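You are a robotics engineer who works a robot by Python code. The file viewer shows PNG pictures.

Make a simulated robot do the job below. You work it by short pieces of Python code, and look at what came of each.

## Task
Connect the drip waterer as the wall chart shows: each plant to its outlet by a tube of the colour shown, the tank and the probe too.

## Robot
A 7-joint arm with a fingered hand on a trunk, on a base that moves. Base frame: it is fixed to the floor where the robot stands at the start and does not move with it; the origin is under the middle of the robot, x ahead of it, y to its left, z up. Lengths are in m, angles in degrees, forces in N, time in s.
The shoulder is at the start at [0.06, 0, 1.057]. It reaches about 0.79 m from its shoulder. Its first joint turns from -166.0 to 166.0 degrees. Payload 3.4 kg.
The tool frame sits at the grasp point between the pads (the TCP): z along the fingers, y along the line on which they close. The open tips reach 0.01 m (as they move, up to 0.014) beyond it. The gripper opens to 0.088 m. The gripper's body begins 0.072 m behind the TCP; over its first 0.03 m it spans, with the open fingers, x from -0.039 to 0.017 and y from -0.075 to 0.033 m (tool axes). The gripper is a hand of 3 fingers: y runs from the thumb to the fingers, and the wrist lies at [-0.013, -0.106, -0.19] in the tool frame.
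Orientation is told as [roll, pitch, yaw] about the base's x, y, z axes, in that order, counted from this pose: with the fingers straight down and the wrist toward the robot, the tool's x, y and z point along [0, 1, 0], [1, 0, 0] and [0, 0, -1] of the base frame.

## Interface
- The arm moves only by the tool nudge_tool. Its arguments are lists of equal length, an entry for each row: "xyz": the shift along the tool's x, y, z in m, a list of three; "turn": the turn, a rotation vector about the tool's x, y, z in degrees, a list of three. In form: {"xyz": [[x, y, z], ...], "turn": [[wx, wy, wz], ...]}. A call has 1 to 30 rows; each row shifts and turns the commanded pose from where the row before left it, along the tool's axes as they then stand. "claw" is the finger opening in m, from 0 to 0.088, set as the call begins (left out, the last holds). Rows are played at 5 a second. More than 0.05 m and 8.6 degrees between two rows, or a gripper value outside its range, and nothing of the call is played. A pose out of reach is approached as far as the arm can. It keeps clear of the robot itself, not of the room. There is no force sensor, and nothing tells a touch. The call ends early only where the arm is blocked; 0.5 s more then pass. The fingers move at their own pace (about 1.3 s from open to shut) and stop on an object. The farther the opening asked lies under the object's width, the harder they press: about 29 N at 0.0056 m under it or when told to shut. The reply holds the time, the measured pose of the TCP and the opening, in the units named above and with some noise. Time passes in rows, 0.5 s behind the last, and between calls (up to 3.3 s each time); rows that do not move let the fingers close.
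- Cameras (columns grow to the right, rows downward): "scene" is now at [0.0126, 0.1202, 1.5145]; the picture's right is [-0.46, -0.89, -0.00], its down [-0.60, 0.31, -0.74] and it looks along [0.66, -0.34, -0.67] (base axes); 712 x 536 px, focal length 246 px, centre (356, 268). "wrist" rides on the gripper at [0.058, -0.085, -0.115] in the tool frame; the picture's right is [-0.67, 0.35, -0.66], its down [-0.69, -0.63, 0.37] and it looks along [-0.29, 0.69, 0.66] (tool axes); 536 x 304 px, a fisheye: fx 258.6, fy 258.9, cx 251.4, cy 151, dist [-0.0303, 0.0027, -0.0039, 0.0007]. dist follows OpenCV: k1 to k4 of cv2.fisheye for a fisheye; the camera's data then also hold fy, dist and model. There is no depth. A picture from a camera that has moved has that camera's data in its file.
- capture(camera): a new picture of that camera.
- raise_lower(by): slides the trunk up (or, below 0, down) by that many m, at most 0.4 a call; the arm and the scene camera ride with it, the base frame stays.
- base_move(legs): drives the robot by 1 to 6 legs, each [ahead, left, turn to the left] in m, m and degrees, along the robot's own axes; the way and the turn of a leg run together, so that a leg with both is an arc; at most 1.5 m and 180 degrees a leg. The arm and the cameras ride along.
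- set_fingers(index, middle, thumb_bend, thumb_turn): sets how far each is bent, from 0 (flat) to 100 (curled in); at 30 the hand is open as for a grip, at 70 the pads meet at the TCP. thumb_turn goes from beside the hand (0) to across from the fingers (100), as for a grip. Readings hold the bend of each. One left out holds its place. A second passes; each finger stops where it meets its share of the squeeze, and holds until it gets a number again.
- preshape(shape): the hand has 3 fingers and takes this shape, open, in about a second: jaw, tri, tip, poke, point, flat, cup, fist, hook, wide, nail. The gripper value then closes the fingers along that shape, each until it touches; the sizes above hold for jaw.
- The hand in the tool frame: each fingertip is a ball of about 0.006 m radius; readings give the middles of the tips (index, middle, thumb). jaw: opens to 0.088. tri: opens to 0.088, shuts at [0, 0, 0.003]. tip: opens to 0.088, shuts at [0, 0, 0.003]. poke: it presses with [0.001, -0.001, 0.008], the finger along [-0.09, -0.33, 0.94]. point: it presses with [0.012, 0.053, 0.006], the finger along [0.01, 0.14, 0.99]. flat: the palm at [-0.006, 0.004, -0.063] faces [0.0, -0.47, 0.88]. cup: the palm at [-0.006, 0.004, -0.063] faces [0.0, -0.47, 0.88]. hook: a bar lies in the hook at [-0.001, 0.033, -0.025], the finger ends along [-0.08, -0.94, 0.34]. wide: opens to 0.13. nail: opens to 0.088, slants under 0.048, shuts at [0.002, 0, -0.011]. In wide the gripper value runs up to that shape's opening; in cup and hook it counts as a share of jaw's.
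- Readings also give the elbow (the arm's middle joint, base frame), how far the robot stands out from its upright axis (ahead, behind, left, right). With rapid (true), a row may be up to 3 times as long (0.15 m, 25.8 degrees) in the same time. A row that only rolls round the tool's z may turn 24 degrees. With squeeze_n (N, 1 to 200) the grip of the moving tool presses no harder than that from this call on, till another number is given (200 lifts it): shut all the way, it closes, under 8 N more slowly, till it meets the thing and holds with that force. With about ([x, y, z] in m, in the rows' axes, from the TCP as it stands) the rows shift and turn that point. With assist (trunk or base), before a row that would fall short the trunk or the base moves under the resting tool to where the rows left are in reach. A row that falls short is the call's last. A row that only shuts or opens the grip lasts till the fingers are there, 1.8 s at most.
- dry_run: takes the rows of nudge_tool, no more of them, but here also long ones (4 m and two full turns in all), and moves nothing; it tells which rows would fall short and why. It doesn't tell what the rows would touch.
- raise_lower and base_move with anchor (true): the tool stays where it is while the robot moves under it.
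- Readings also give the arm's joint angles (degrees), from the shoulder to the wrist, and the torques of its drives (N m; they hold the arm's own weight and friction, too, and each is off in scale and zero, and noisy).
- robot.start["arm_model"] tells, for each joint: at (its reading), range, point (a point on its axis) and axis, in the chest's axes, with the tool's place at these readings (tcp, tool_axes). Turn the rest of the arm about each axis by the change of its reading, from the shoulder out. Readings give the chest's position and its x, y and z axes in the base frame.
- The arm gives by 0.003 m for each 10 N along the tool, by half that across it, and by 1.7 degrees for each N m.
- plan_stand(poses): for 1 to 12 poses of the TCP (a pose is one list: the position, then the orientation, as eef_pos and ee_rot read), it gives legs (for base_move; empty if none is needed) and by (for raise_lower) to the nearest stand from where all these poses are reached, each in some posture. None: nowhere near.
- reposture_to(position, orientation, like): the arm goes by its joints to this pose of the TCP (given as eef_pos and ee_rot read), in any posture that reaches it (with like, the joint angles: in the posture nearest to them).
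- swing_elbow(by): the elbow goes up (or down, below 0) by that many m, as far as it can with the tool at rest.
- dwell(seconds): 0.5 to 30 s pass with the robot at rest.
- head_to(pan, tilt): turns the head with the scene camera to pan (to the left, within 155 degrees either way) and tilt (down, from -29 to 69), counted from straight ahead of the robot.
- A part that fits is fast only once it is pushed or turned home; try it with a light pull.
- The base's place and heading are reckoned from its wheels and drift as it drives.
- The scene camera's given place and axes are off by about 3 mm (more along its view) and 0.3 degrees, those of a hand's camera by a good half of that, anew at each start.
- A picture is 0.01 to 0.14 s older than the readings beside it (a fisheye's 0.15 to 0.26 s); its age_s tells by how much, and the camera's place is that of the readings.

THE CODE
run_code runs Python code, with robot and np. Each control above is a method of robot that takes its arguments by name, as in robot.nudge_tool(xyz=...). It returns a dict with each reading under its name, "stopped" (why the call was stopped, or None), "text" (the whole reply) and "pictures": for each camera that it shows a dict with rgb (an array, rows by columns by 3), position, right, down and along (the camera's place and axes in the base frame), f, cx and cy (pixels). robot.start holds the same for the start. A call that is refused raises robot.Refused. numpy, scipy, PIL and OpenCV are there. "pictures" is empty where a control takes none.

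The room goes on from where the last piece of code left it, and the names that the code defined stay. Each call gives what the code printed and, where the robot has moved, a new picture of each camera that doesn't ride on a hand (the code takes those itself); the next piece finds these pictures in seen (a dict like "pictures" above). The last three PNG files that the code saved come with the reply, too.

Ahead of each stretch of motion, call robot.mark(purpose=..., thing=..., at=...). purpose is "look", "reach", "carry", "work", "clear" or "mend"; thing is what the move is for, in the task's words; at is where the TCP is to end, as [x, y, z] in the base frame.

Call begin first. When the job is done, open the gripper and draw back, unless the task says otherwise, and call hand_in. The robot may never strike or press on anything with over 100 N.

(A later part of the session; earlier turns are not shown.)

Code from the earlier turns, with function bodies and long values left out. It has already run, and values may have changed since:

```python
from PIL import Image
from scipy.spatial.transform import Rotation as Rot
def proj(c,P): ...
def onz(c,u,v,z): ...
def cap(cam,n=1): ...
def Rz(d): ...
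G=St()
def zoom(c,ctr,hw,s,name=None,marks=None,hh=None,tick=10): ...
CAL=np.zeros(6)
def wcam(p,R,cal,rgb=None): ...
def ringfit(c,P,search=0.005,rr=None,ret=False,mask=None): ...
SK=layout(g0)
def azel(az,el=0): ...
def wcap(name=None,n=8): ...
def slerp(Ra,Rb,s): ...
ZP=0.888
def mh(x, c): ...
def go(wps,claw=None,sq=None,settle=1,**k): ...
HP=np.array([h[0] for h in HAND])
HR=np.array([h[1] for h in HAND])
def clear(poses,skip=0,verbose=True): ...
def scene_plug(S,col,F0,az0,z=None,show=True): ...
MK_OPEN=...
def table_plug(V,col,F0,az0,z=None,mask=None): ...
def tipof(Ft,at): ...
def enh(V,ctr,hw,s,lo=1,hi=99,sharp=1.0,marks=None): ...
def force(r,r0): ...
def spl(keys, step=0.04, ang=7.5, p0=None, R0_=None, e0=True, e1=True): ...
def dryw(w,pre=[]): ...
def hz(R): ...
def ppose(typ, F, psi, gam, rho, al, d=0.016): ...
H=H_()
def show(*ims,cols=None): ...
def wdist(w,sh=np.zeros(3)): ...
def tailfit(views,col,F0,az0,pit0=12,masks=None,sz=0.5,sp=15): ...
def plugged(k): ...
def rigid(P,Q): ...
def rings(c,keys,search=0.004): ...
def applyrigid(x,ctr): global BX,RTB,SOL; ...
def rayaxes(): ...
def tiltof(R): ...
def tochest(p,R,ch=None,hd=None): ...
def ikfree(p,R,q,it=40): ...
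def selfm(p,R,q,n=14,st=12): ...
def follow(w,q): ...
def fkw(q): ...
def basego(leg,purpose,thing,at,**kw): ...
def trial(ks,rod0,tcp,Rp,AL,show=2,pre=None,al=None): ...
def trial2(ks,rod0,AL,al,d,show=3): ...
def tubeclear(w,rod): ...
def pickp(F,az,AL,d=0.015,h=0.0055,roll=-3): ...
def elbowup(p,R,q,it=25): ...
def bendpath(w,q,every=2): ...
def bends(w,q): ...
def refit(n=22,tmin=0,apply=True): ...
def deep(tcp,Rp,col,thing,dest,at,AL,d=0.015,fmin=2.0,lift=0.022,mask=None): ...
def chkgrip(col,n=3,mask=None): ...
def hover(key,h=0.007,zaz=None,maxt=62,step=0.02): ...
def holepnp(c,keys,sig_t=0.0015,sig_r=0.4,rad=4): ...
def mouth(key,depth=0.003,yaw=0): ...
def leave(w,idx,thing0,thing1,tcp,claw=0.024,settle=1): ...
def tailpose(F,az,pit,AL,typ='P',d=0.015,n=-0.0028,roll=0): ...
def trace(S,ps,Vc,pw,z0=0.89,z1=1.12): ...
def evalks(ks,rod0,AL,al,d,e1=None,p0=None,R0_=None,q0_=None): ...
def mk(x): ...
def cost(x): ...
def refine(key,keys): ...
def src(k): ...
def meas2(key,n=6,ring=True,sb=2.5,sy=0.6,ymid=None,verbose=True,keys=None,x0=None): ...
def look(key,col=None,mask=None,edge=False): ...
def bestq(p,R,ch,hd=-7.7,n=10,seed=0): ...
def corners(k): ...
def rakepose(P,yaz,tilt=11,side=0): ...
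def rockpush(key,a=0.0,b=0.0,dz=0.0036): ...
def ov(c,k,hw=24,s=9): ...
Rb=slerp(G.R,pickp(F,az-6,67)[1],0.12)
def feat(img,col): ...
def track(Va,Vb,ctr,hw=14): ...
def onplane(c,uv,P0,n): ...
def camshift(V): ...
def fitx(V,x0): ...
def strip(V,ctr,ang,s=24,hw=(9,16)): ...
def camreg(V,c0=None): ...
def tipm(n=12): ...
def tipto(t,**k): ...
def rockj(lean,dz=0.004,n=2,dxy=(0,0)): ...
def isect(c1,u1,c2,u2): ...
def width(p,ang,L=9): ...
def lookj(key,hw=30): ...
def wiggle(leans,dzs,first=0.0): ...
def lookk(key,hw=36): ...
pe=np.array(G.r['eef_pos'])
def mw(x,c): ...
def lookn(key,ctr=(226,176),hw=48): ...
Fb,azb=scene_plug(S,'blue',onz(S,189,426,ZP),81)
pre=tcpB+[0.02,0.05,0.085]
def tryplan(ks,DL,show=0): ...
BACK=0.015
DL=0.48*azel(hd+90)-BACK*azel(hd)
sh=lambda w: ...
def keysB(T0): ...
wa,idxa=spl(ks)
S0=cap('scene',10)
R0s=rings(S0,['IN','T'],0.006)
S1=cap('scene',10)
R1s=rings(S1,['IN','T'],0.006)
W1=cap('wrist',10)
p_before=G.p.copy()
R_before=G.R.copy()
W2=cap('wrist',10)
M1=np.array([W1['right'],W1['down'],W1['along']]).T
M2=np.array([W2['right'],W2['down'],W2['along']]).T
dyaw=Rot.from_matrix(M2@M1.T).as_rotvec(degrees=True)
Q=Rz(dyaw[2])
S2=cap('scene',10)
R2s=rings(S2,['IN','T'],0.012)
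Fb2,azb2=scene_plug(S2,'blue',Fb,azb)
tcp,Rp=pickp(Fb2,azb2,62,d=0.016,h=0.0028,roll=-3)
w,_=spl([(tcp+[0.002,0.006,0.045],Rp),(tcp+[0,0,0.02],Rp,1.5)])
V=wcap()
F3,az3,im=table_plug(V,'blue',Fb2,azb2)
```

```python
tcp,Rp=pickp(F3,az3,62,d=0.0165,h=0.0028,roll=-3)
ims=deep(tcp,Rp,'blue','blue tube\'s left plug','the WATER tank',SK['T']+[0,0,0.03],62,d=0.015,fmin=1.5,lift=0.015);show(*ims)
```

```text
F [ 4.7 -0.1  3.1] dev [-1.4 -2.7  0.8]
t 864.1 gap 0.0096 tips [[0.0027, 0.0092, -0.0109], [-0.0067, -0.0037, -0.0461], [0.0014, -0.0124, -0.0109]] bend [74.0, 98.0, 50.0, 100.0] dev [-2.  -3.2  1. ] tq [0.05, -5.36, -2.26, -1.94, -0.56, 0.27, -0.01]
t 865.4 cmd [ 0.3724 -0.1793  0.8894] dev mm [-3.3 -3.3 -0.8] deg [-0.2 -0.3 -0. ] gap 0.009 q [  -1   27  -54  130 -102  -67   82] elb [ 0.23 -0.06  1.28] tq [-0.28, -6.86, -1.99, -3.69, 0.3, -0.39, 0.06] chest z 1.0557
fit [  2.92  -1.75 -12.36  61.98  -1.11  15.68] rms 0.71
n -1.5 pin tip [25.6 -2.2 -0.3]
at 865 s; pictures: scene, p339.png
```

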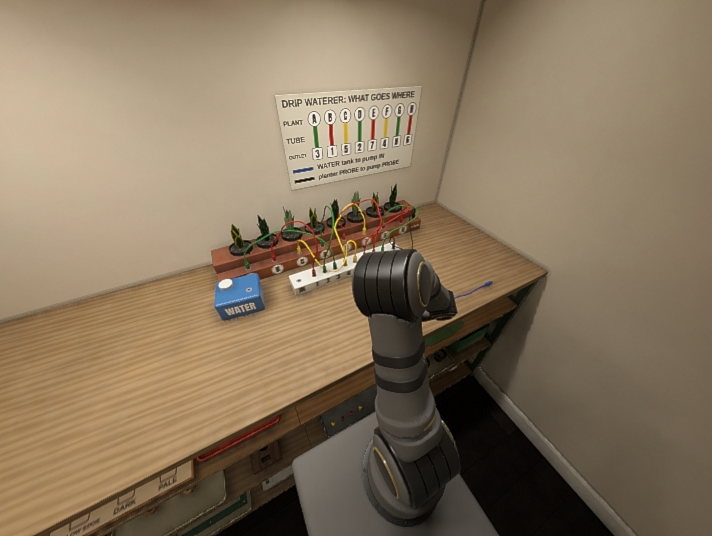

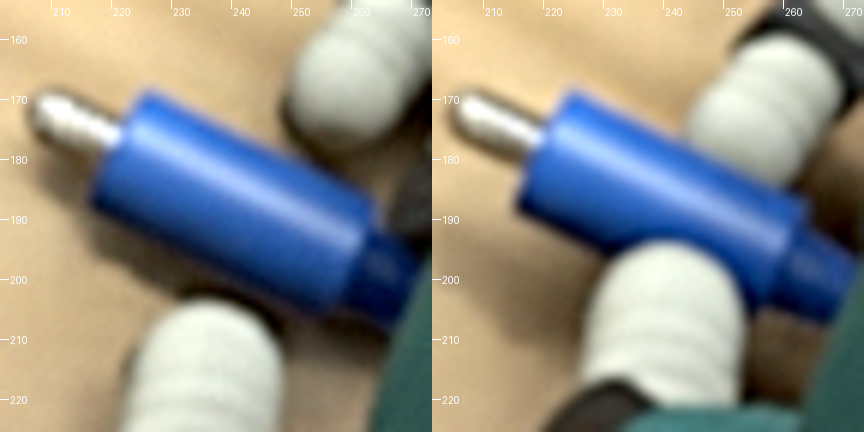

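```python
T0=SK['T'];ks=keysB(T0);ks[-1]=(T0+[0,0,0.026],48,88,105)
w2,idx2=spl([ppose('P',k[0],*k[1:4],61,d=0.0157) for k in ks]);print(wdist(w2).round(2));clear(w2);d=dryw(w2)
if 'every row is in reach' in d['text']:
    go(w2,claw=0.0,sq=22,ang=8.5)
    H.devp=None;H.ims=[];H.x=np.array([2.6,-2.0,-11.8,62,0,15.5,0.1]);meas2('T',n=10,sb=1.2,ymid=-2.0);print(G.r['fingertips'])
    V=H.V;show(H.ims[-1],ov(H.c,'T'));show(Image.fromarray(V['rgb']).resize((1072,608),Image.BICUBIC))
```

```text
[0.31 0.31 0.31 0.3  0.29 0.28 0.27 0.26 0.26 0.26 0.27 0.27 0.28 0.28 0.29 0.3  0.31 0.33 0.34 0.35 0.37 0.38 0.4  0.41]
clearance mm (row, ball): {'table': (18, 0, 3)}
24 rows (every 1): every row is in reach

t 871.2 cmd [0.6928 0.0781 0.9946] dev mm [-2.4 -0.5 -0.6] deg [-0.2 -0.1 -0.1] gap 0.0074 q [-42  31 -29 104 -26 -24 -35] elb [0.24 0.06 1.26] tq [-0.36, -9.68, -1.89, -5.36, 0.3, -0.53, -0.01] chest z 1.0556
pnp [] dev mm/deg [0. 0. 0. 0. 0. 0.] rms px None
pnp ['T'] dev mm/deg [-0.08 -1.15 -0.88 -0.07 -0.01  0.01] rms px 0.01
al 72.6 be 1.4 d 16.9 n -0.4 y -1.6 dev [-1.3 -1.4 -0.9] tip-socket [-7.   3.1 14.6] pin [-0.15  0.14 -0.98]
[[0.004, 0.008, -0.0112], [-0.0066, -0.0022, -0.0495], [0.0031, -0.0123, -0.011]]
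at 872 s; pictures: scene, p340.png, p341.png
```

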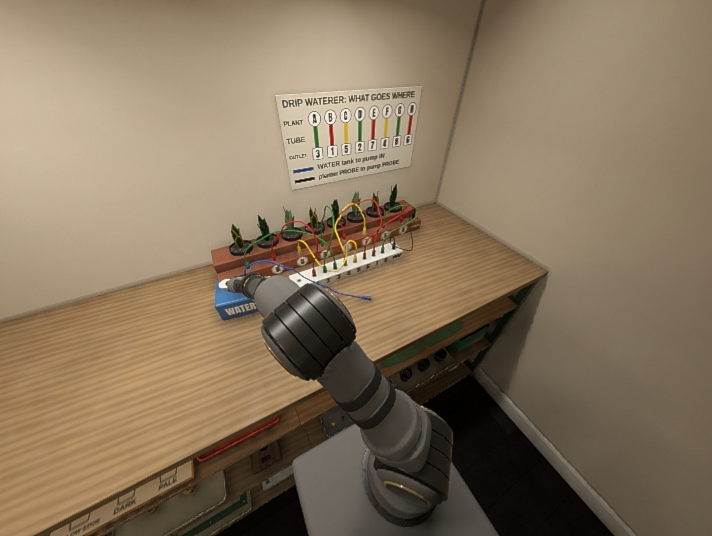

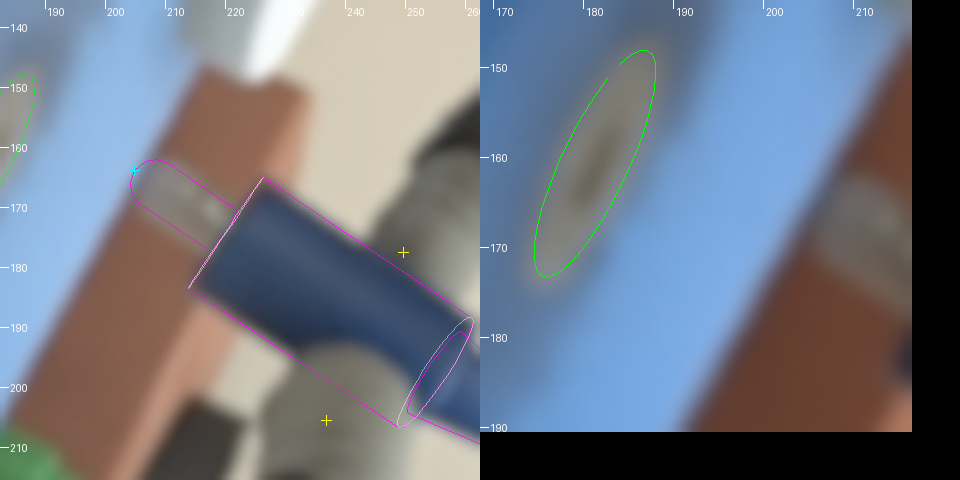

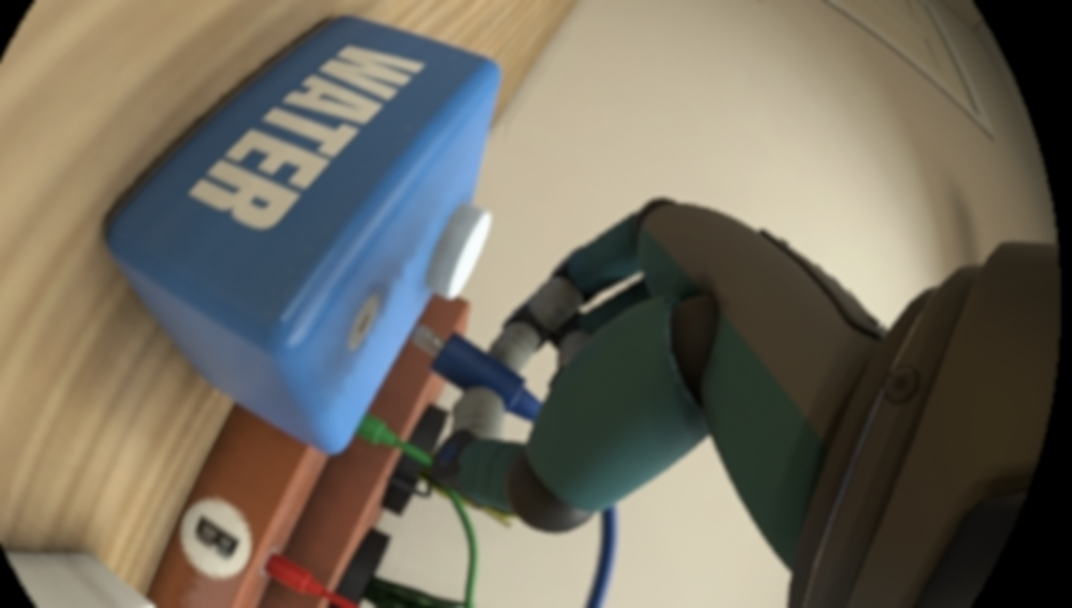

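```python
show(ov(H.c,'A',24,9),ov(H.c,'B',24,9));print(ringfit(H.c,SK['T'],0.003,ret=True));ry,lt=rayaxes();b=hz(G.R);print(ry,b)
S=cap('scene',8);show(zoom(S,(305,285),80,7,hh=45))
```

```text
(array([181.4537, 160.9105]), np.float64(0.5312874253321751), array([0.6841, 0.0808, 0.9561]), np.float64(0.008944194917244139))
[0.9906 0.1367] [ 0.8992 -0.4375  0.    ]
at 872 s; pictures: p342.png, p343.png
```

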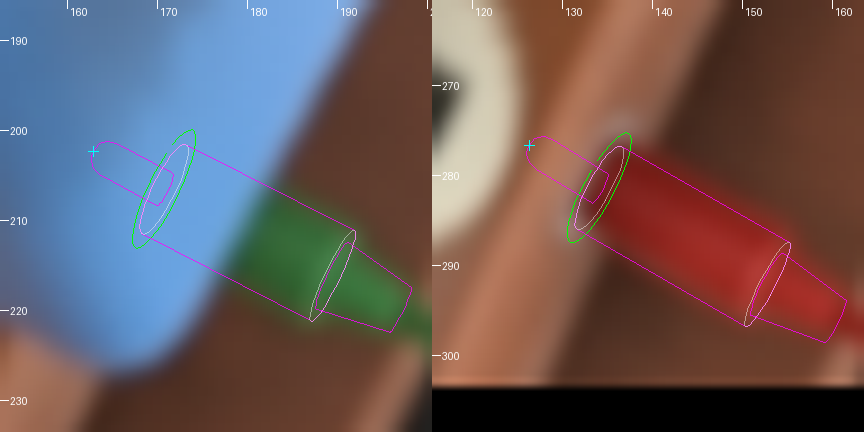

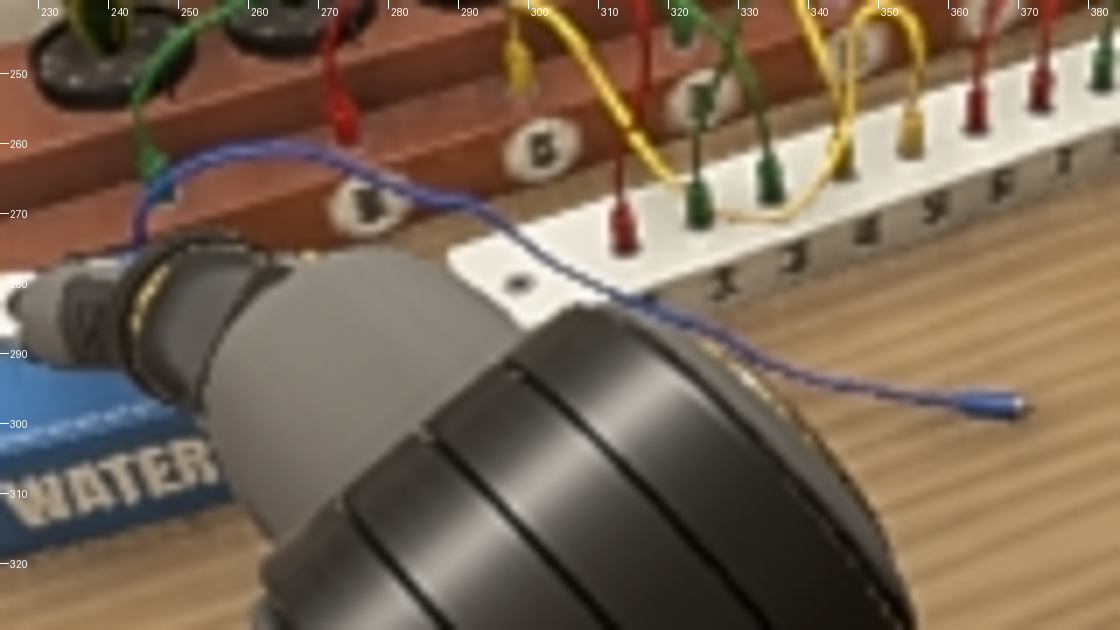

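```python
H.dev=H.dev-np.r_[ry*0.002,0]
hover('T',h=0.005,maxt=67)
H.devp=None;meas2('T',n=12,sb=0.8,sy=0.3,ymid=-2.0);ry,lt=rayaxes();print('ry,lt',H.e[:2]@ry*1e3,H.e[:2]@lt*1e3,tiltof(G.R))
V=H.V;show(H.ims[-1],enh(V,(205,172),30,9),ov(H.c,'B'))
```

```text
clearance mm (row, ball): {}
t 873.4 cmd [0.7005 0.0778 0.9864] dev mm [-1.8 -0.4 -0.9] deg [-0.3 -0.2 -0.2] gap 0.0074 q [-45  35 -33 103 -20 -28 -43] elb [0.25 0.07 1.25] tq [-0.41, -9.56, -2.39, -5.17, 0.36, -0.53, -0.01] chest z 1.0556
pnp ['T'] dev mm/deg [ 0.28 -2.18  0.12 -0.07 -0.01  0.04] rms px 0.01
al 71.6 be 1.3 d 16.8 n -1.0 y -1.9 dev [-0.6 -2.4  0.1] tip-socket [ 2.5 -1.1  6.1] pin [-0.07  0.03 -1.  ]
ry,lt 2.2536886535986134 -1.4559525365044887 67.00498863508437
at 873 s; pictures: scene, p344.png
```

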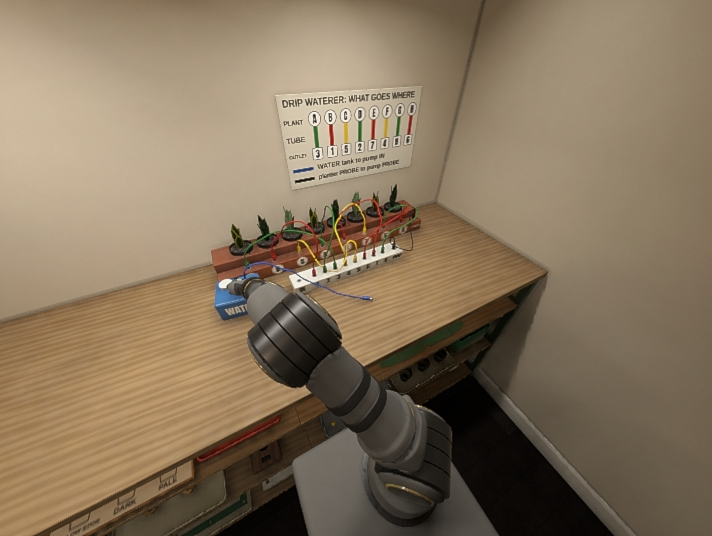

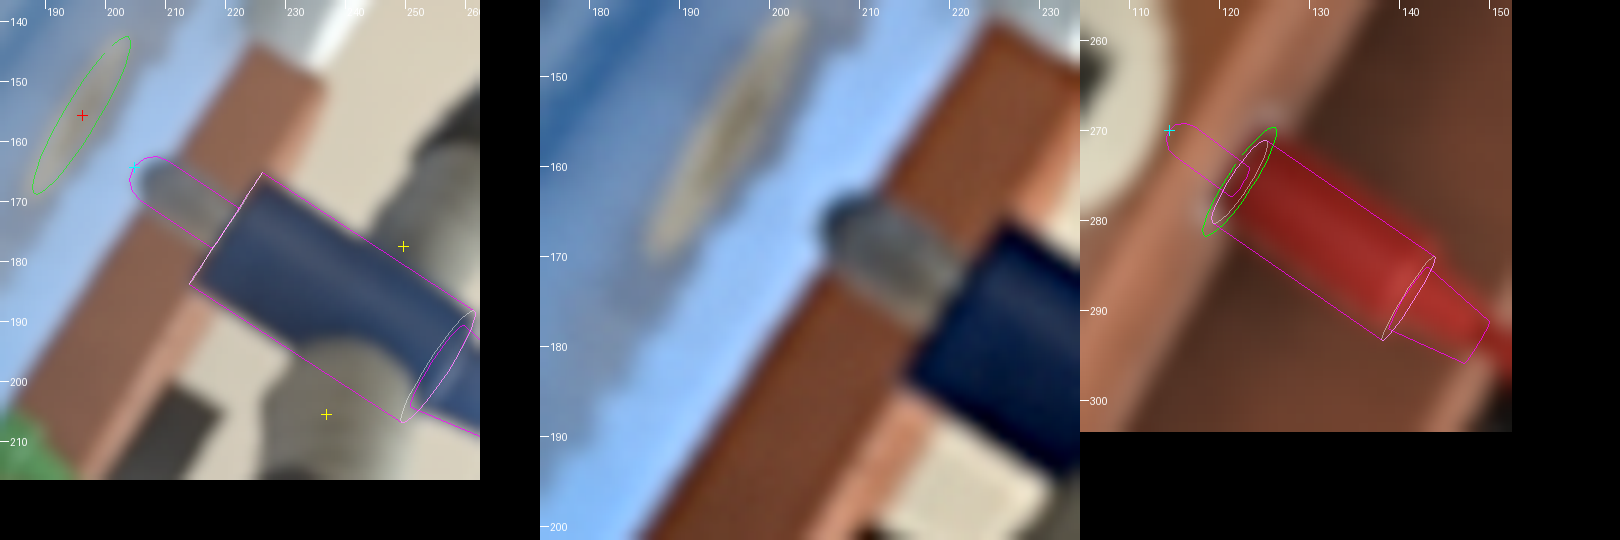

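```python
robot.mark(purpose='work',thing='blue plug into the WATER tank socket',at=(G.p-[0,0,0.02]).tolist())
H.e=np.r_[ry*0.0002-lt*0.0011,0.0068];mouth('T',0.004)
def lookb(key,hw=40):
    H.F=force(G.r,H.r0)[0];V=wcap(None,8);x=fitx(V,H.x);H.x=x;H.Ft,H.at,_=mh(x,None);H.V=V;H.pin=G.R@H.at;pe=np.array(G.r['eef_pos']);bb=hz(G.R);yy=np.array([-bb[1],bb[0],0])
    e=(pe+G.R@tipof(H.Ft,H.at)-SK[key])*1e3;g=(pe+G.R@(x[:3]*1e-3)-SK[key])*1e3;c=wcam(pe,G.R,CAL,V['rgb']);a_=proj(c,SK[key]);b_=proj(c,SK[key]+[0,0,0.03])
    print('t',G.r['clock'],'F',H.F.round(1),'x',x.round(1),'gap',G.r['finger_gap'],'thumb',G.r['fingertips'][2],'pin b,y',np.round([H.pin@bb,H.pin@yy],2),'tip b,y,z',np.round([e@bb,e@yy,e[2]],1),'grip',np.round([g@bb,g@yy],1),'dev',((pe-G.p)*1e3).round(1),'tilt %.0f'%tiltof(G.R),'vert %.1f'%np.degrees(np.arctan2(*(b_-a_)[::-1])))
    show(enh(V,(232,180),hw,9))
lookb('T')
```

```text
t 874.8 cmd [0.7001 0.0788 0.9756] dev mm [-2.9 -0.9 -0.1] deg [-0.3 -0.3 -0.2] gap 0.0071 q [-46  37 -34 104 -19 -30 -43] elb [0.25 0.08 1.25] tq [0.67, -8.55, -2.02, -3.54, 0.04, -0.1, 0.08] chest z 1.0556
F [2.6 0.7 1.8]
t 874.8 F [2.6 0.7 1.8] x [  2.7  -2.  -12.4  70.6   0.1  15.8   0. ] gap 0.0071 thumb [0.0009, -0.0112, -0.0125] pin b,y [-0.06 -0.02] tip b,y,z [-0.9  0.6 -3.9] grip [0.8 1.1] dev [-2.9 -0.9 -0.1] tilt 67 vert 30.5
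at 875 s; pictures: scene, p345.png
```

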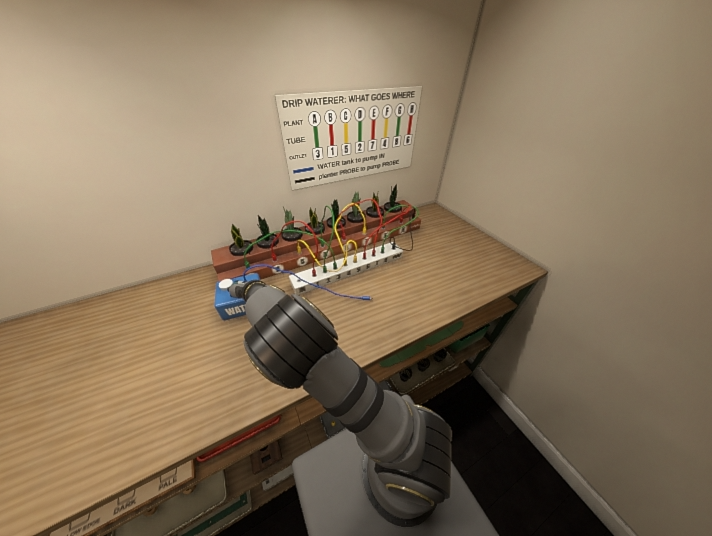

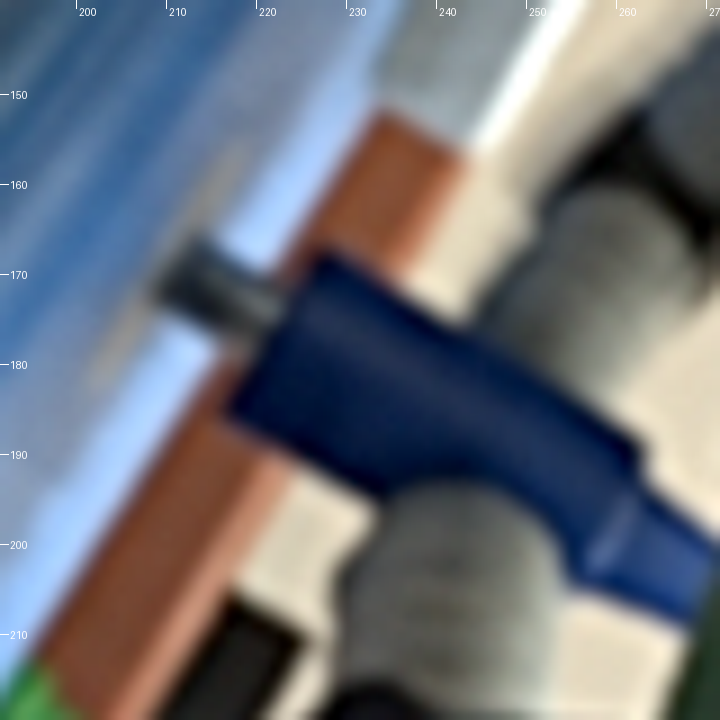

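```python
b=hz(G.R);gp=G.p+G.R@np.array([0.0024,-0.0015,-0.0112]);ax=np.cross([0,0,1.],b);R1=Rot.from_rotvec(ax*np.radians(5)).as_matrix()@G.R
p1=gp-R1@np.array([0.0024,-0.0015,-0.0112])-b*0.0005
go([(p1+[0,0,-0.008],R1,0.0028)],settle=1,quiet=True,ang=3.2);H.x[3]-=6;lookb('T')
```

```text
t 876.5 F [7.5 1.1 8.6] x [  3.5  -2.  -13.2  59.2   0.1  13.    0. ] gap 0.0075 thumb [0.0004, -0.0098, -0.0124] pin b,y [ 0.05 -0.02] tip b,y,z [ 0.5  2.6 -4.8] grip [-0.6  3. ] dev [-2.   0.7  4.5] tilt 62 vert 27.4
at 876 s; pictures: scene, p346.png
```

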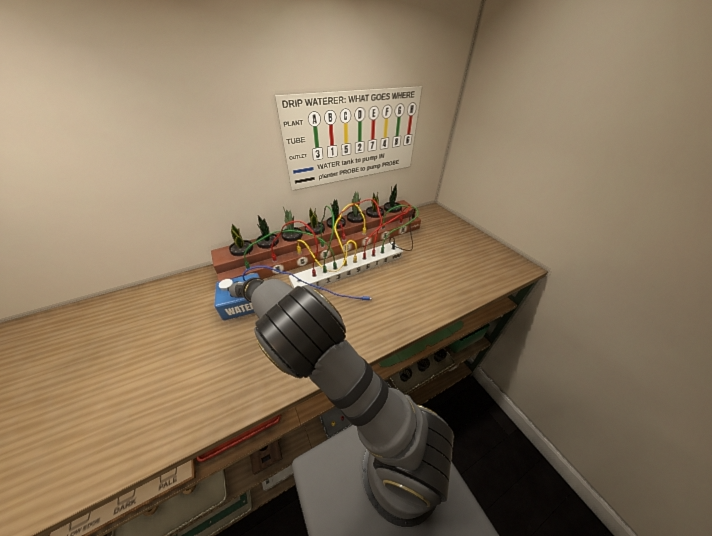

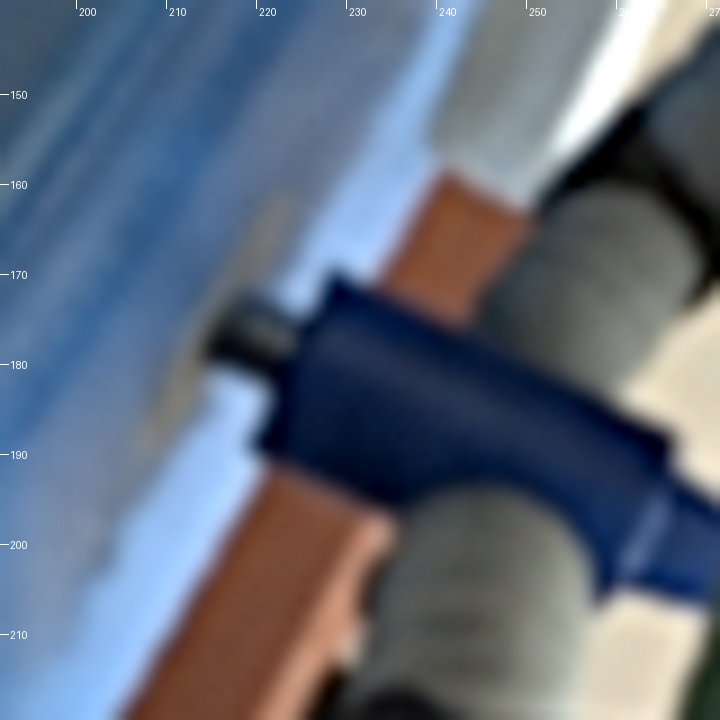

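```python
yv=np.array([-b[1],b[0],0]);H.maxt=67
rockj(yv[:2]*0.06,0.004,2,dxy=-yv[:2]*0.0008+b[:2]*0.0012);lookb('T')
```

```text
t 877.3 F [6.3 2.  8.3] x [  3.5  -2.  -13.3  59.8   0.1  12.7  -0. ] gap 0.0077 thumb [0.0004, -0.0098, -0.0124] pin b,y [0.04 0.04] tip b,y,z [-0.4  1.5 -9.7] grip [-1.4  0.6] dev [-3.8  1.1  3.3] tilt 62 vert 24.4
at 877 s; pictures: scene, p347.png
```

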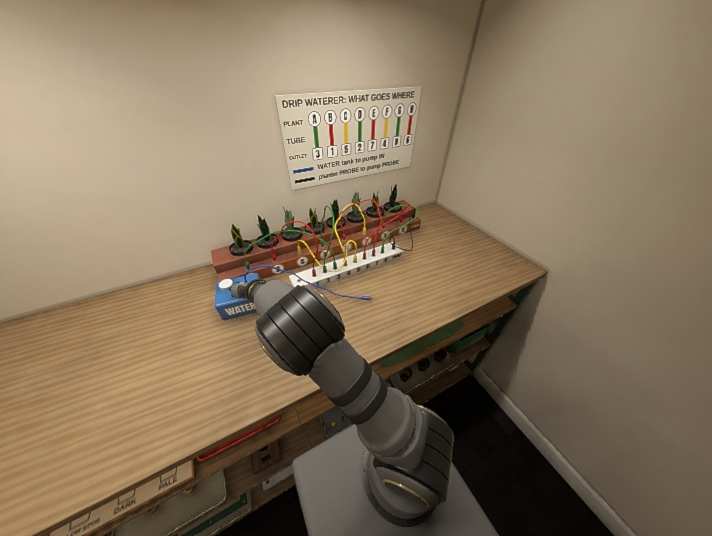

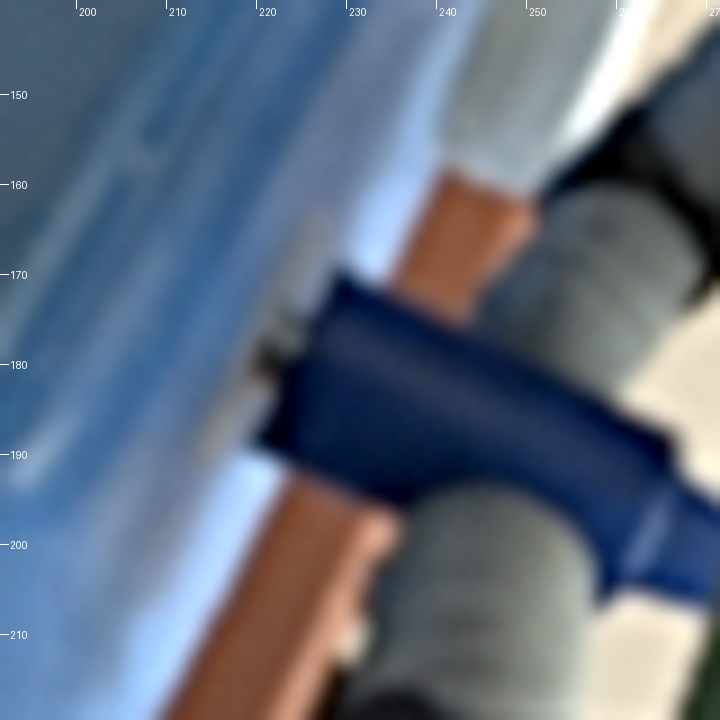

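```python
rockj(-b[:2]*0.03,0.0055,2,dxy=b[:2]*0.001);lookb('T')
```

```text
t 878.3 F [ 7.9  1.3 13.2] x [  4.2  -2.  -14.1  57.3   0.1  11.3  -0.1] gap 0.0087 thumb [0.0006, -0.0099, -0.0133] pin b,y [0.05 0.04] tip b,y,z [ 0.6  0.9 -9.5] grip [-0.5  0.1] dev [-3.8  0.6  7.5] tilt 60 vert 23.3
at 878 s; pictures: scene, p348.png
```

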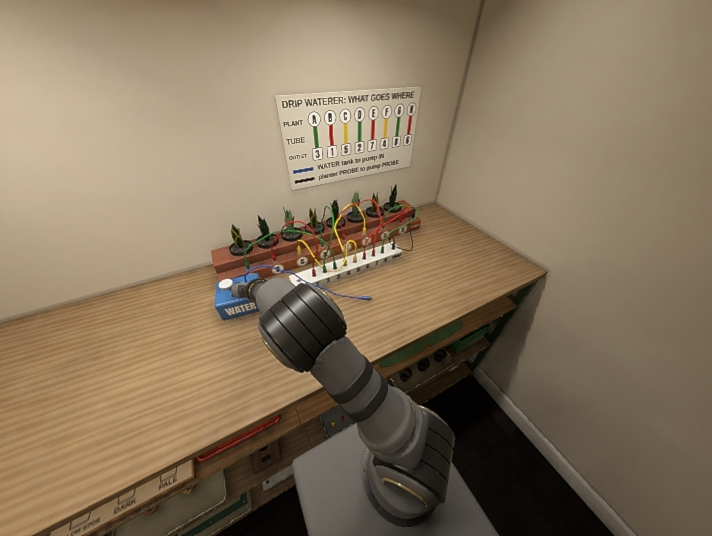

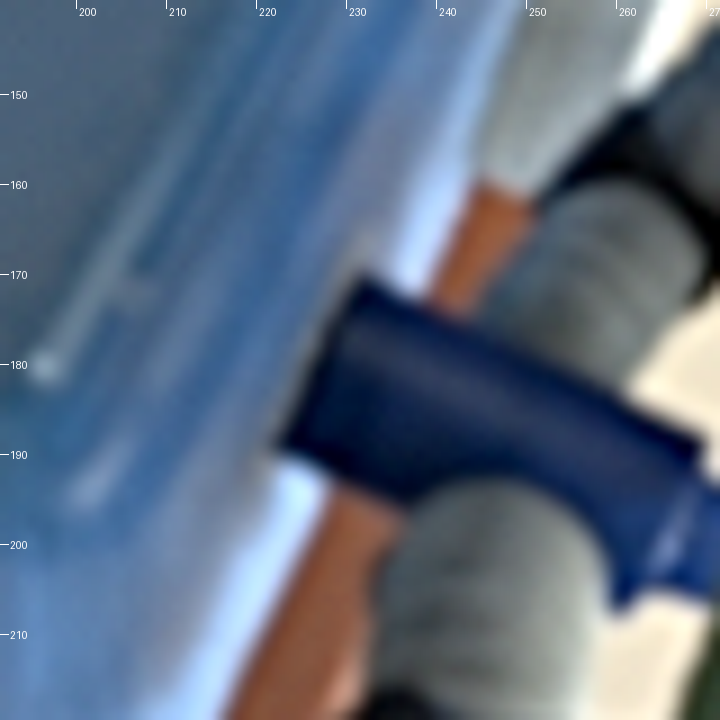

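```python
rockj(-yv[:2]*0.025,0.002,1);Fz=force(G.r,H.r0)[0];dz=G.r['eef_pos'][2]-G.p[2];print(Fz.round(1),dz);V1=wcap(None,4)
go([(G.p-b*0.002+[0,0,0.009+0.005],None,0.005)],settle=1,quiet=True);lookb('T');show(enh(V1,(232,180),30,9))
```

```text
[ 3.9  0.5 14.7] 0.005961026414939785
t 880.5 F [-3.1  1.  -6.4] x [  3.8  -2.  -14.1  62.4   0.1  13.1  -0. ] gap 0.0075 thumb [0.0021, -0.0099, -0.0127] pin b,y [-0.04  0.02] tip b,y,z [ -0.9  -0.5 -10.2] grip [-0.  -0.8] dev [-2.4 -1.6 -3.6] tilt 60 vert 24.5
at 881 s; pictures: scene, p349.png, p350.png
```

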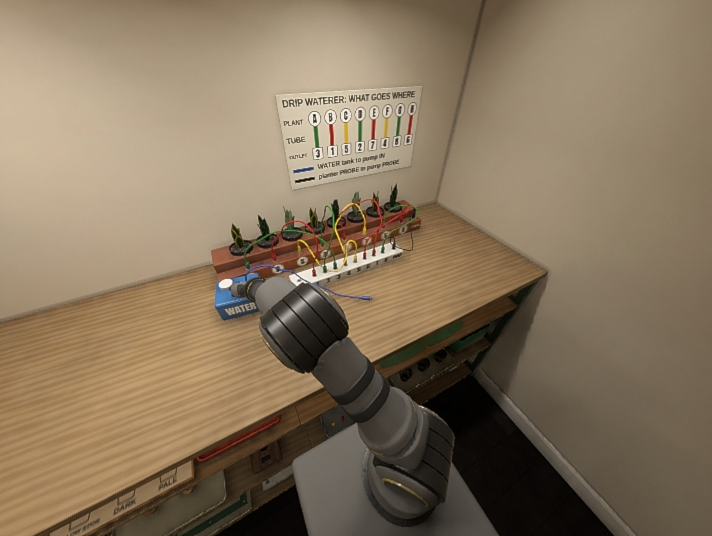

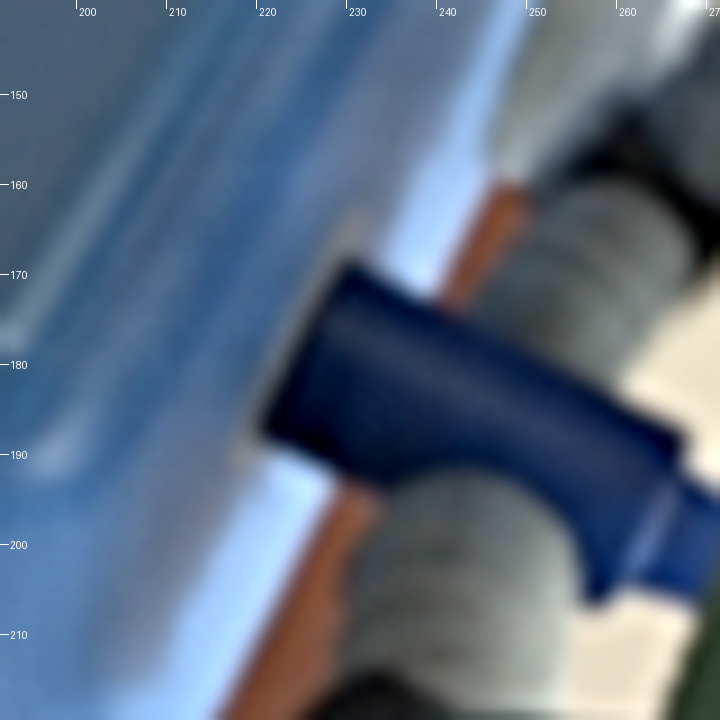

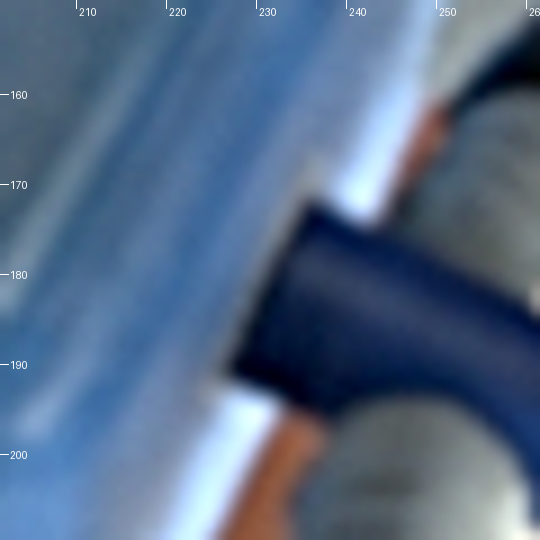

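```python
plugged('T');S=cap('scene',12)
F0=onz(S,370,298,ZP);B0=onz(S,360,297,ZP);az0=np.degrees(np.arctan2(*(F0-B0)[[1,0]]))%360;print(F0,az0)
Ft_,azt,pit,ims=tailfit([S],'blue',F0,az0,6);print(Ft_,azt,pit);show(ims[0],zoom(S,(330,285),60,8,hh=30))
pts=[(345,294),(330,289),(315,282),(300,273)]
for u in pts:print(u,[onz(S,*u,z).round(3).tolist() for z in (0.885,0.92,0.96)])
```

```text
[ 0.4862 -0.2392  0.888 ] 227.6042868002938
fit [ 490.31 -237.03  888.06  239.05    6.74] rms 0.55
[ 0.4903 -0.237   0.8881] 239.05398068036894 6.741890517659504
(345, 294) [[0.551, -0.182, 0.885], [0.524, -0.166, 0.92], [0.494, -0.147, 0.96]]
(330, 289) [[0.601, -0.152, 0.885], [0.571, -0.137, 0.92], [0.537, -0.12, 0.96]]
(315, 282) [[0.661, -0.125, 0.885], [0.628, -0.112, 0.92], [0.59, -0.097, 0.96]]
(300, 273) [[0.735, -0.101, 0.885], [0.698, -0.09, 0.92], [0.655, -0.076, 0.96]]
at 881 s; pictures: p351.png
```

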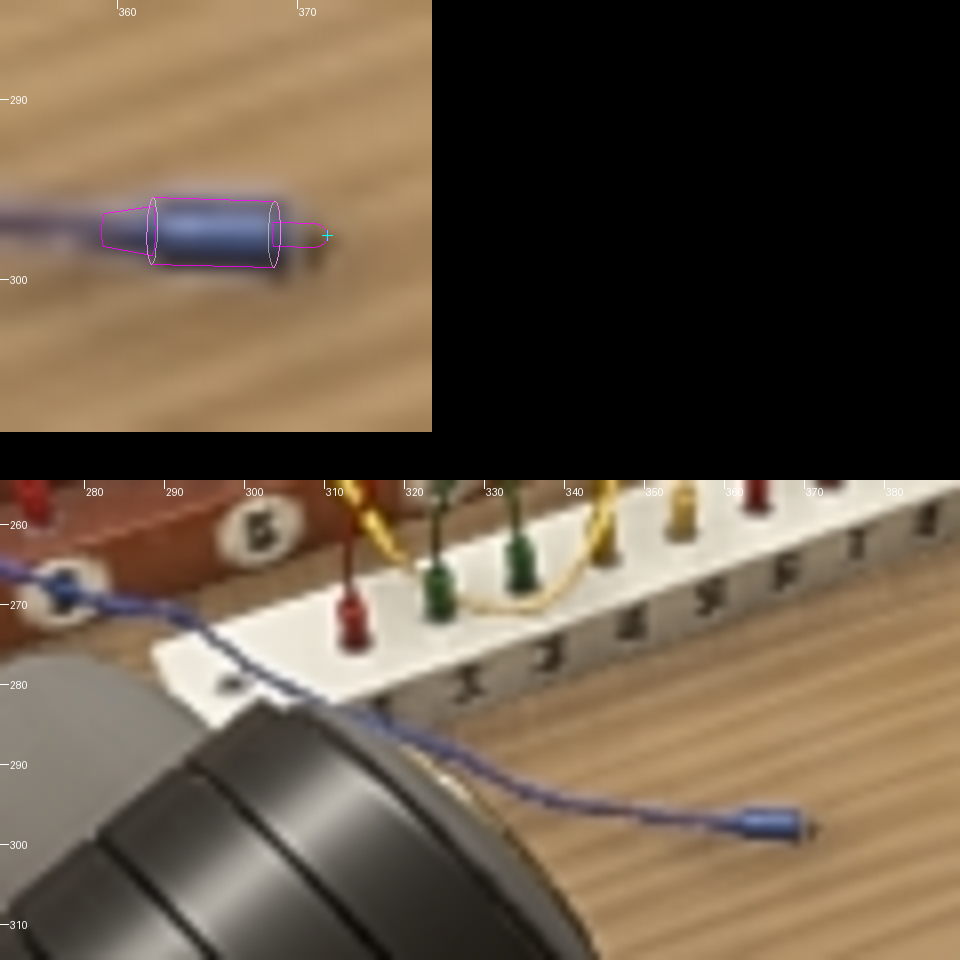

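```python
S1b=dict(S1);S1b['position']=S1['position']+[-0.004,0.0002,0]
Y=[isect(S,u,S1b,v) for u,v in [((335,271),(180,326)),((348,240.5),(196,288.5)),((322,266),(163,320)),((343,262),(191,314))]];print([(a.round(3),round(e,4)) for a,e in Y])
YL=np.array([a for a,e in Y]);b=hz(G.R)
for AL in (62,68):
    tp_,Rt=tailpose(Ft_,237,7,AL,d=0.016,roll=-3);P=tp_+HP@Rt.T;print(AL,tp_.round(3),wdist([(tp_,Rt)]),'yellow',(np.linalg.norm(P[:,None]-YL[None],axis=2).min(1)-HR).min().round(3));clear([(tp_+[0,0,0.005],Rt)])
    w3,idx3=spl([(G.p-b*0.02+[0,0,.008],None,2),(G.p-b*0.075+[0,0.005,.04],slerp(G.R,Rt,0.08)),(np.array([0.48,0.0,1.06]),slerp(G.R,Rt,0.5)),(np.array([0.47,-0.17,0.99]),slerp(G.R,Rt,0.9)),(tp_+[0,0,0.035],Rt,1.2)])
    d=dryw(w3+[(tp_,Rt,0.05)]);print(follow(w3,G.r['joint angles'])[::3].round(0))
```

```text
[(array([ 0.637, -0.196,  0.92 ]), np.float64(0.0015)), (array([ 0.669, -0.275,  1.001]), np.float64(0.0002)), (array([ 0.671, -0.164,  0.936]), np.float64(0.0017)), (array([ 0.642, -0.234,  0.941]), np.float64(0.0026))]
62 [ 0.497 -0.225  0.876] [0.559] yellow 0.047
clearance mm (row, ball): {'table': (2, 0, 3)}
20 rows (every 1): every row is in reach

[[ -40.   33.  -27.  103.  -29.  -26.  -34.]
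 [ -25.   11.   -4.  114.  -82.  -10.    6.]
 [ -25.   -3.  -14.  116. -144.  -41.   55.]
 [ -19.    3.  -21.  102. -153.  -74.   47.]
 [ -11.   24.  -25.   82. -160.  -97.   30.]
 [  -3.   44.  -26.   65. -169. -107.   16.]
 [   4.   66.  -24.   40. -171. -113.   12.]]
68 [ 0.498 -0.225  0.876] [0.5551] yellow 0.048
clearance mm (row, ball): {'table': (2, 0, 3)}
20 rows (every 1): every row is in reach

[[ -39.   33.  -27.  103.  -29.  -26.  -33.]
 [ -28.   12.   -8.  115.  -73.  -11.   -3.]
 [ -24.   -4.  -15.  118. -140.  -40.   50.]
 [ -18.    2.  -22.  104. -150.  -72.   43.]
 [ -10.   23.  -26.   84. -157.  -96.   26.]
 [  -2.   43.  -27.   67. -166. -106.   12.]
 [   5.   64.  -25.   43. -167. -111.    8.]]
at 881 s; pictures: scene
```

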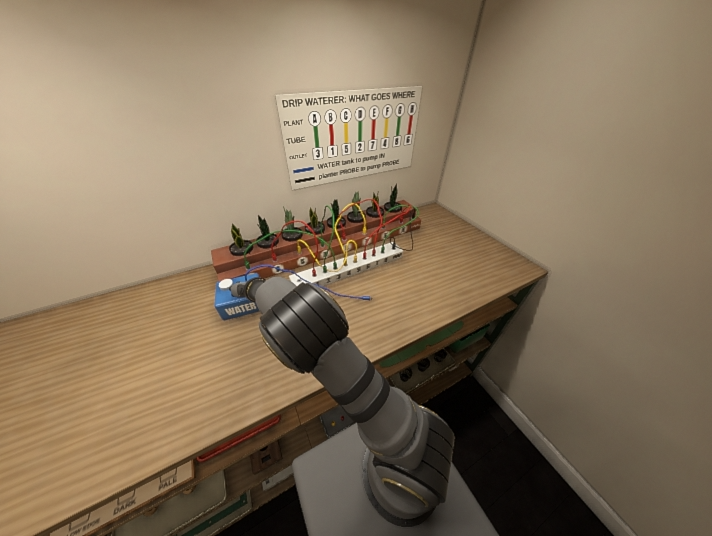

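```python
AL=64;tp_,Rt=tailpose(Ft_,237,7,AL,d=0.016,roll=-3)
w3,idx3=spl([(G.p-b*0.02+[0,0,.008],None,2),(G.p-b*0.075+[0,0.005,.04],slerp(G.R,Rt,0.08)),(np.array([0.48,0.0,1.06]),slerp(G.R,Rt,0.5)),(np.array([0.47,-0.17,0.99]),slerp(G.R,Rt,0.9)),(tp_+[0,0,0.024],Rt,1.3)])
d=dryw(w3+[(tp_,Rt,0.05)])
if 'every row is in reach' in d['text']:
    r=leave(w3,idx3,'blue plug in the tank','blue tube\'s other plug',tp_,claw=0.024);print(r['stopped'])
    V=wcap();F3,az3,pit3,ims=tailfit([V],'blue',Ft_,237,6,masks=[MK_OPEN],sp=6);print(F3,az3,pit3);show(ims[0],enh(V,(235,195),40,6))
```

```text
21 rows (every 1): every row is in reach

t 887.2 cmd [ 0.4977 -0.2252  0.9003] dev mm [-2.3 -0.8 -0.3] deg [-0.1 -0.2  0.2] gap 0.0251 q [  -3   71  -46   42 -153 -112    4] elb [ 0.35 -0.06  1.12] tq [0.12, -12.64, -2.67, -4.08, -0.24, -0.28, 0.04] chest z 1.058
None
fit [ 496.99 -239.99  887.98  227.5     7.55] rms 0.54
[ 0.497 -0.24   0.888] 227.49826362566097 7.546024969817034
at 887 s; pictures: scene, p352.png
```

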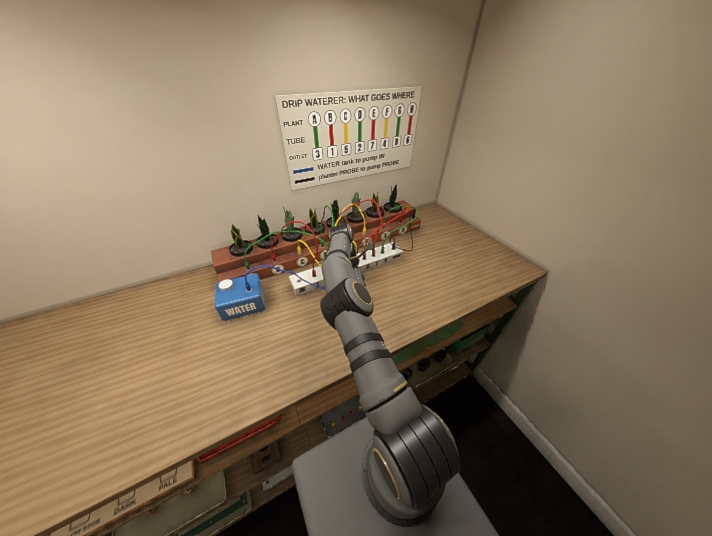

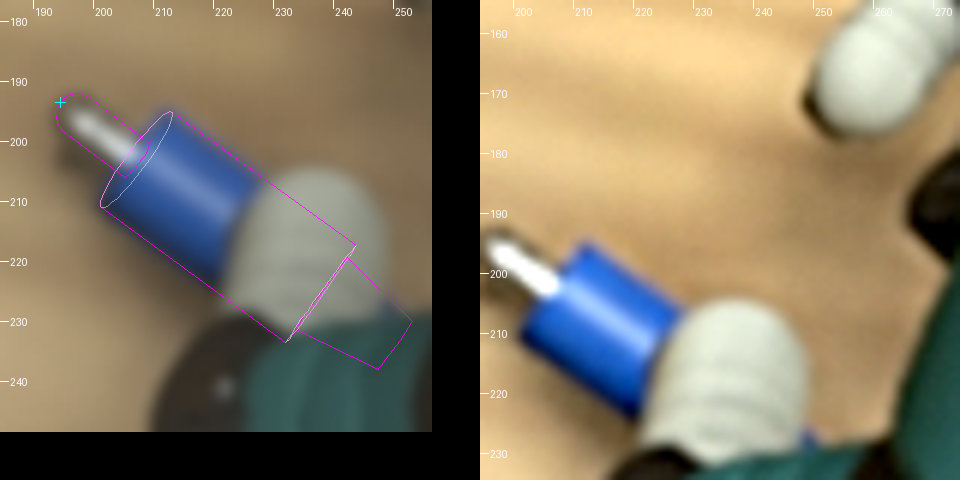

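```python
tp_,Rt=tailpose(F3,az3,5,AL,d=0.0165,roll=-3);print(tp_,wdist([(tp_,Rt)]))
w=[(tp_+[0,0,0.019],slerp(G.R,Rt,0.6),0.012),(tp_+[0,0,0.014],Rt,0.012)];d=dryw(w+[(tp_-[0,0,0.003],Rt,0.02)])
if 'every row is in reach' in d['text']:
    go(w,settle=1);V=wcap();F4,az4,pit4,ims=tailfit([V],'blue',F3,az3,5,masks=[MK_OPEN],sp=6);print(F4,az4,pit4);show(ims[0],enh(V,(235,195),40,6))
```

```text
[ 0.5063 -0.2294  0.8758] [0.5782]
3 rows (every 1): would fall short: row 1, 2 (row 1: joint 5, 6 at its end (1 is at the shoulder); short by 0.004 m and 2.0 degrees; no clear posture reaches the last pose from here; it does with the base 0.1 m ahead and 0.0 to the left; it does with the tool turned by [-10.0, -10.0, 5.0] degrees about the base axes; with assist the robot looks f
at 887 s; pictures: scene
```

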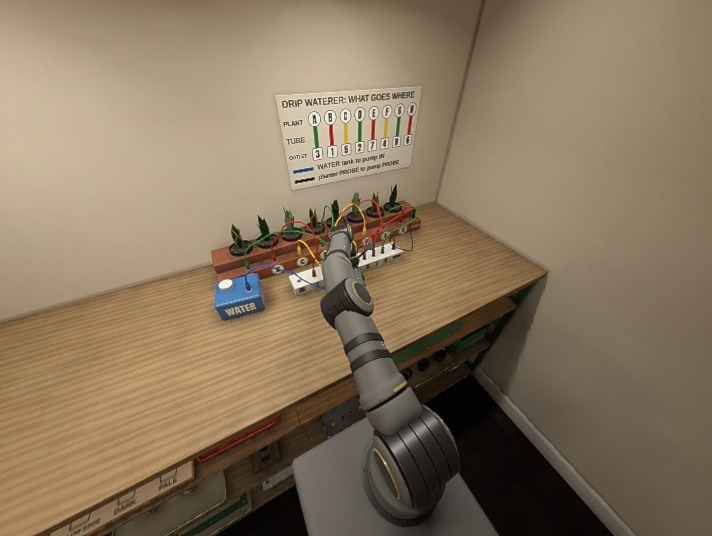

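```python
hd=G.r['robot x, y, heading'][2];AL=60;tp_,Rt=tailpose(F3,az3,5,AL,d=0.0165,roll=-3);s=SK['IN']
def keysI(Fn,az):return [(Fn+[0.002,0.004,0.03],az-6,15,0),((0.52,-0.195,0.96),200,32,0),((0.57,-0.135,0.985),172,57,0),(s+[-0.033,-0.003,0.05],150,81,0),(s+[0,0,0.026],143,90,0)]
w4,_=spl([ppose('P',k[0],*k[1:4],60,d=0.0155) for k in keysI(F3,az3)],p0=tp_,R0_=Rt)
for a_,l_ in [(0.015,-0.06),(0.015,-0.10),(0.015,-0.14)]:
    D2=a_*azel(hd)+l_*azel(hd+90);sh=lambda w:[(x[0]-D2,x[1],0.05) for x in w]
    ww=sh([(G.p,G.R),(tp_+[0,0,0.014],Rt),(tp_-[0,0,0.003],Rt)]+w4+[(w4[-1][0]-[0,0,0.03],w4[-1][1])]);print(a_,l_,wdist(ww).max().round(3));dryw(ww);Q=follow(ww,G.r['joint angles']);print(Q[2].round(0),Q[:,5].min().round(0),Q[-1].round(0))
```

```text
0.015 -0.06 0.557
22 rows (every 1): every row is in reach

[  -9.   74.  -45.   43. -147. -114.   21.] -117.0 [-47.  41. -44. 111. -20. -34. -28.]
0.015 -0.1 0.552
22 rows (every 1): every row is in reach

[ -14.   73.  -45.   46. -146. -113.   25.] -115.0 [-57.  46. -50. 108. -17. -31. -24.]
0.015 -0.14 0.551
22 rows (every 1): every row is in reach

[ -18.   72.  -44.   47. -144. -113.   29.] -115.0 [-64.  51. -55. 105. -15. -27. -17.]
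at 887 s; pictures: scene
```

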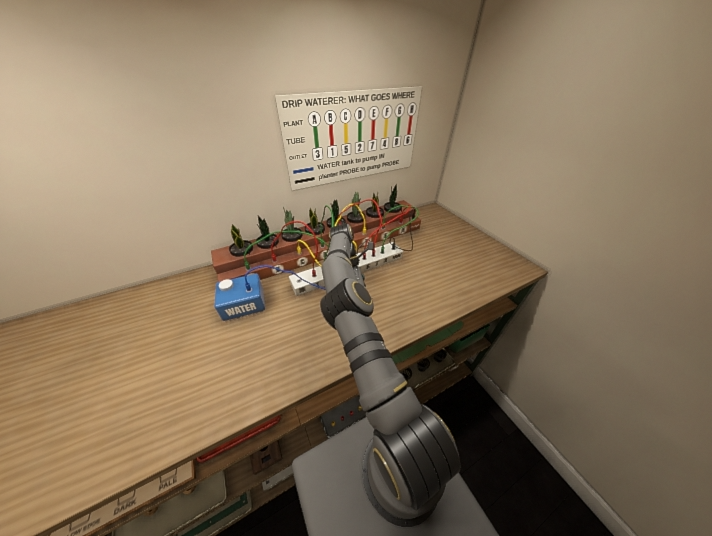

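```python
Sa=cap('scene',10);Ra=rings(Sa,['IN'],0.008)
r=basego([0.015,-0.09,0],'reach','blue tube\'s other plug',tp_,anchor=True)
pe=np.mean([robot.capture(camera='wrist')['eef_pos'] for i in range(8)],0);print((pe-G.p)*1e3)
Sb=cap('scene',10);Rb=rings(Sb,['IN'],0.008);print(Ra,Rb)
V=wcap();F4,az4,pit4,ims=tailfit([V],'blue',F3,az3,6,masks=[MK_OPEN],sp=6);print(F4,az4,pit4);show(ims[0])
```

```text
None [ 0.0333 -0.0078 -7.8   ] [ 0.0415 -0.0984 -7.7   ] 889.9
dev before [-2.3 -0.8 -0.3] after [-0.8 -0.9 -0.4] [-0.18 -0.26  0.17] [-18.8, 63.2, -46.3, 60.3, -151.2, -107.2, 9.9] [0.0401, -0.0978, 1.0584]
Traceback (most recent call last):
  File "code499", line 3, in <module>
    pe=np.mean([robot.capture(camera='wrist')['eef_pos'] for i in range(8)],0);print((pe-G.p)*1e3)
                ~~~~~~~~~~~~~~~~~~~~~~~~~~~~~^^^^^^^^^^^
KeyError: 'eef_pos'
at 890 s; pictures: scene
```

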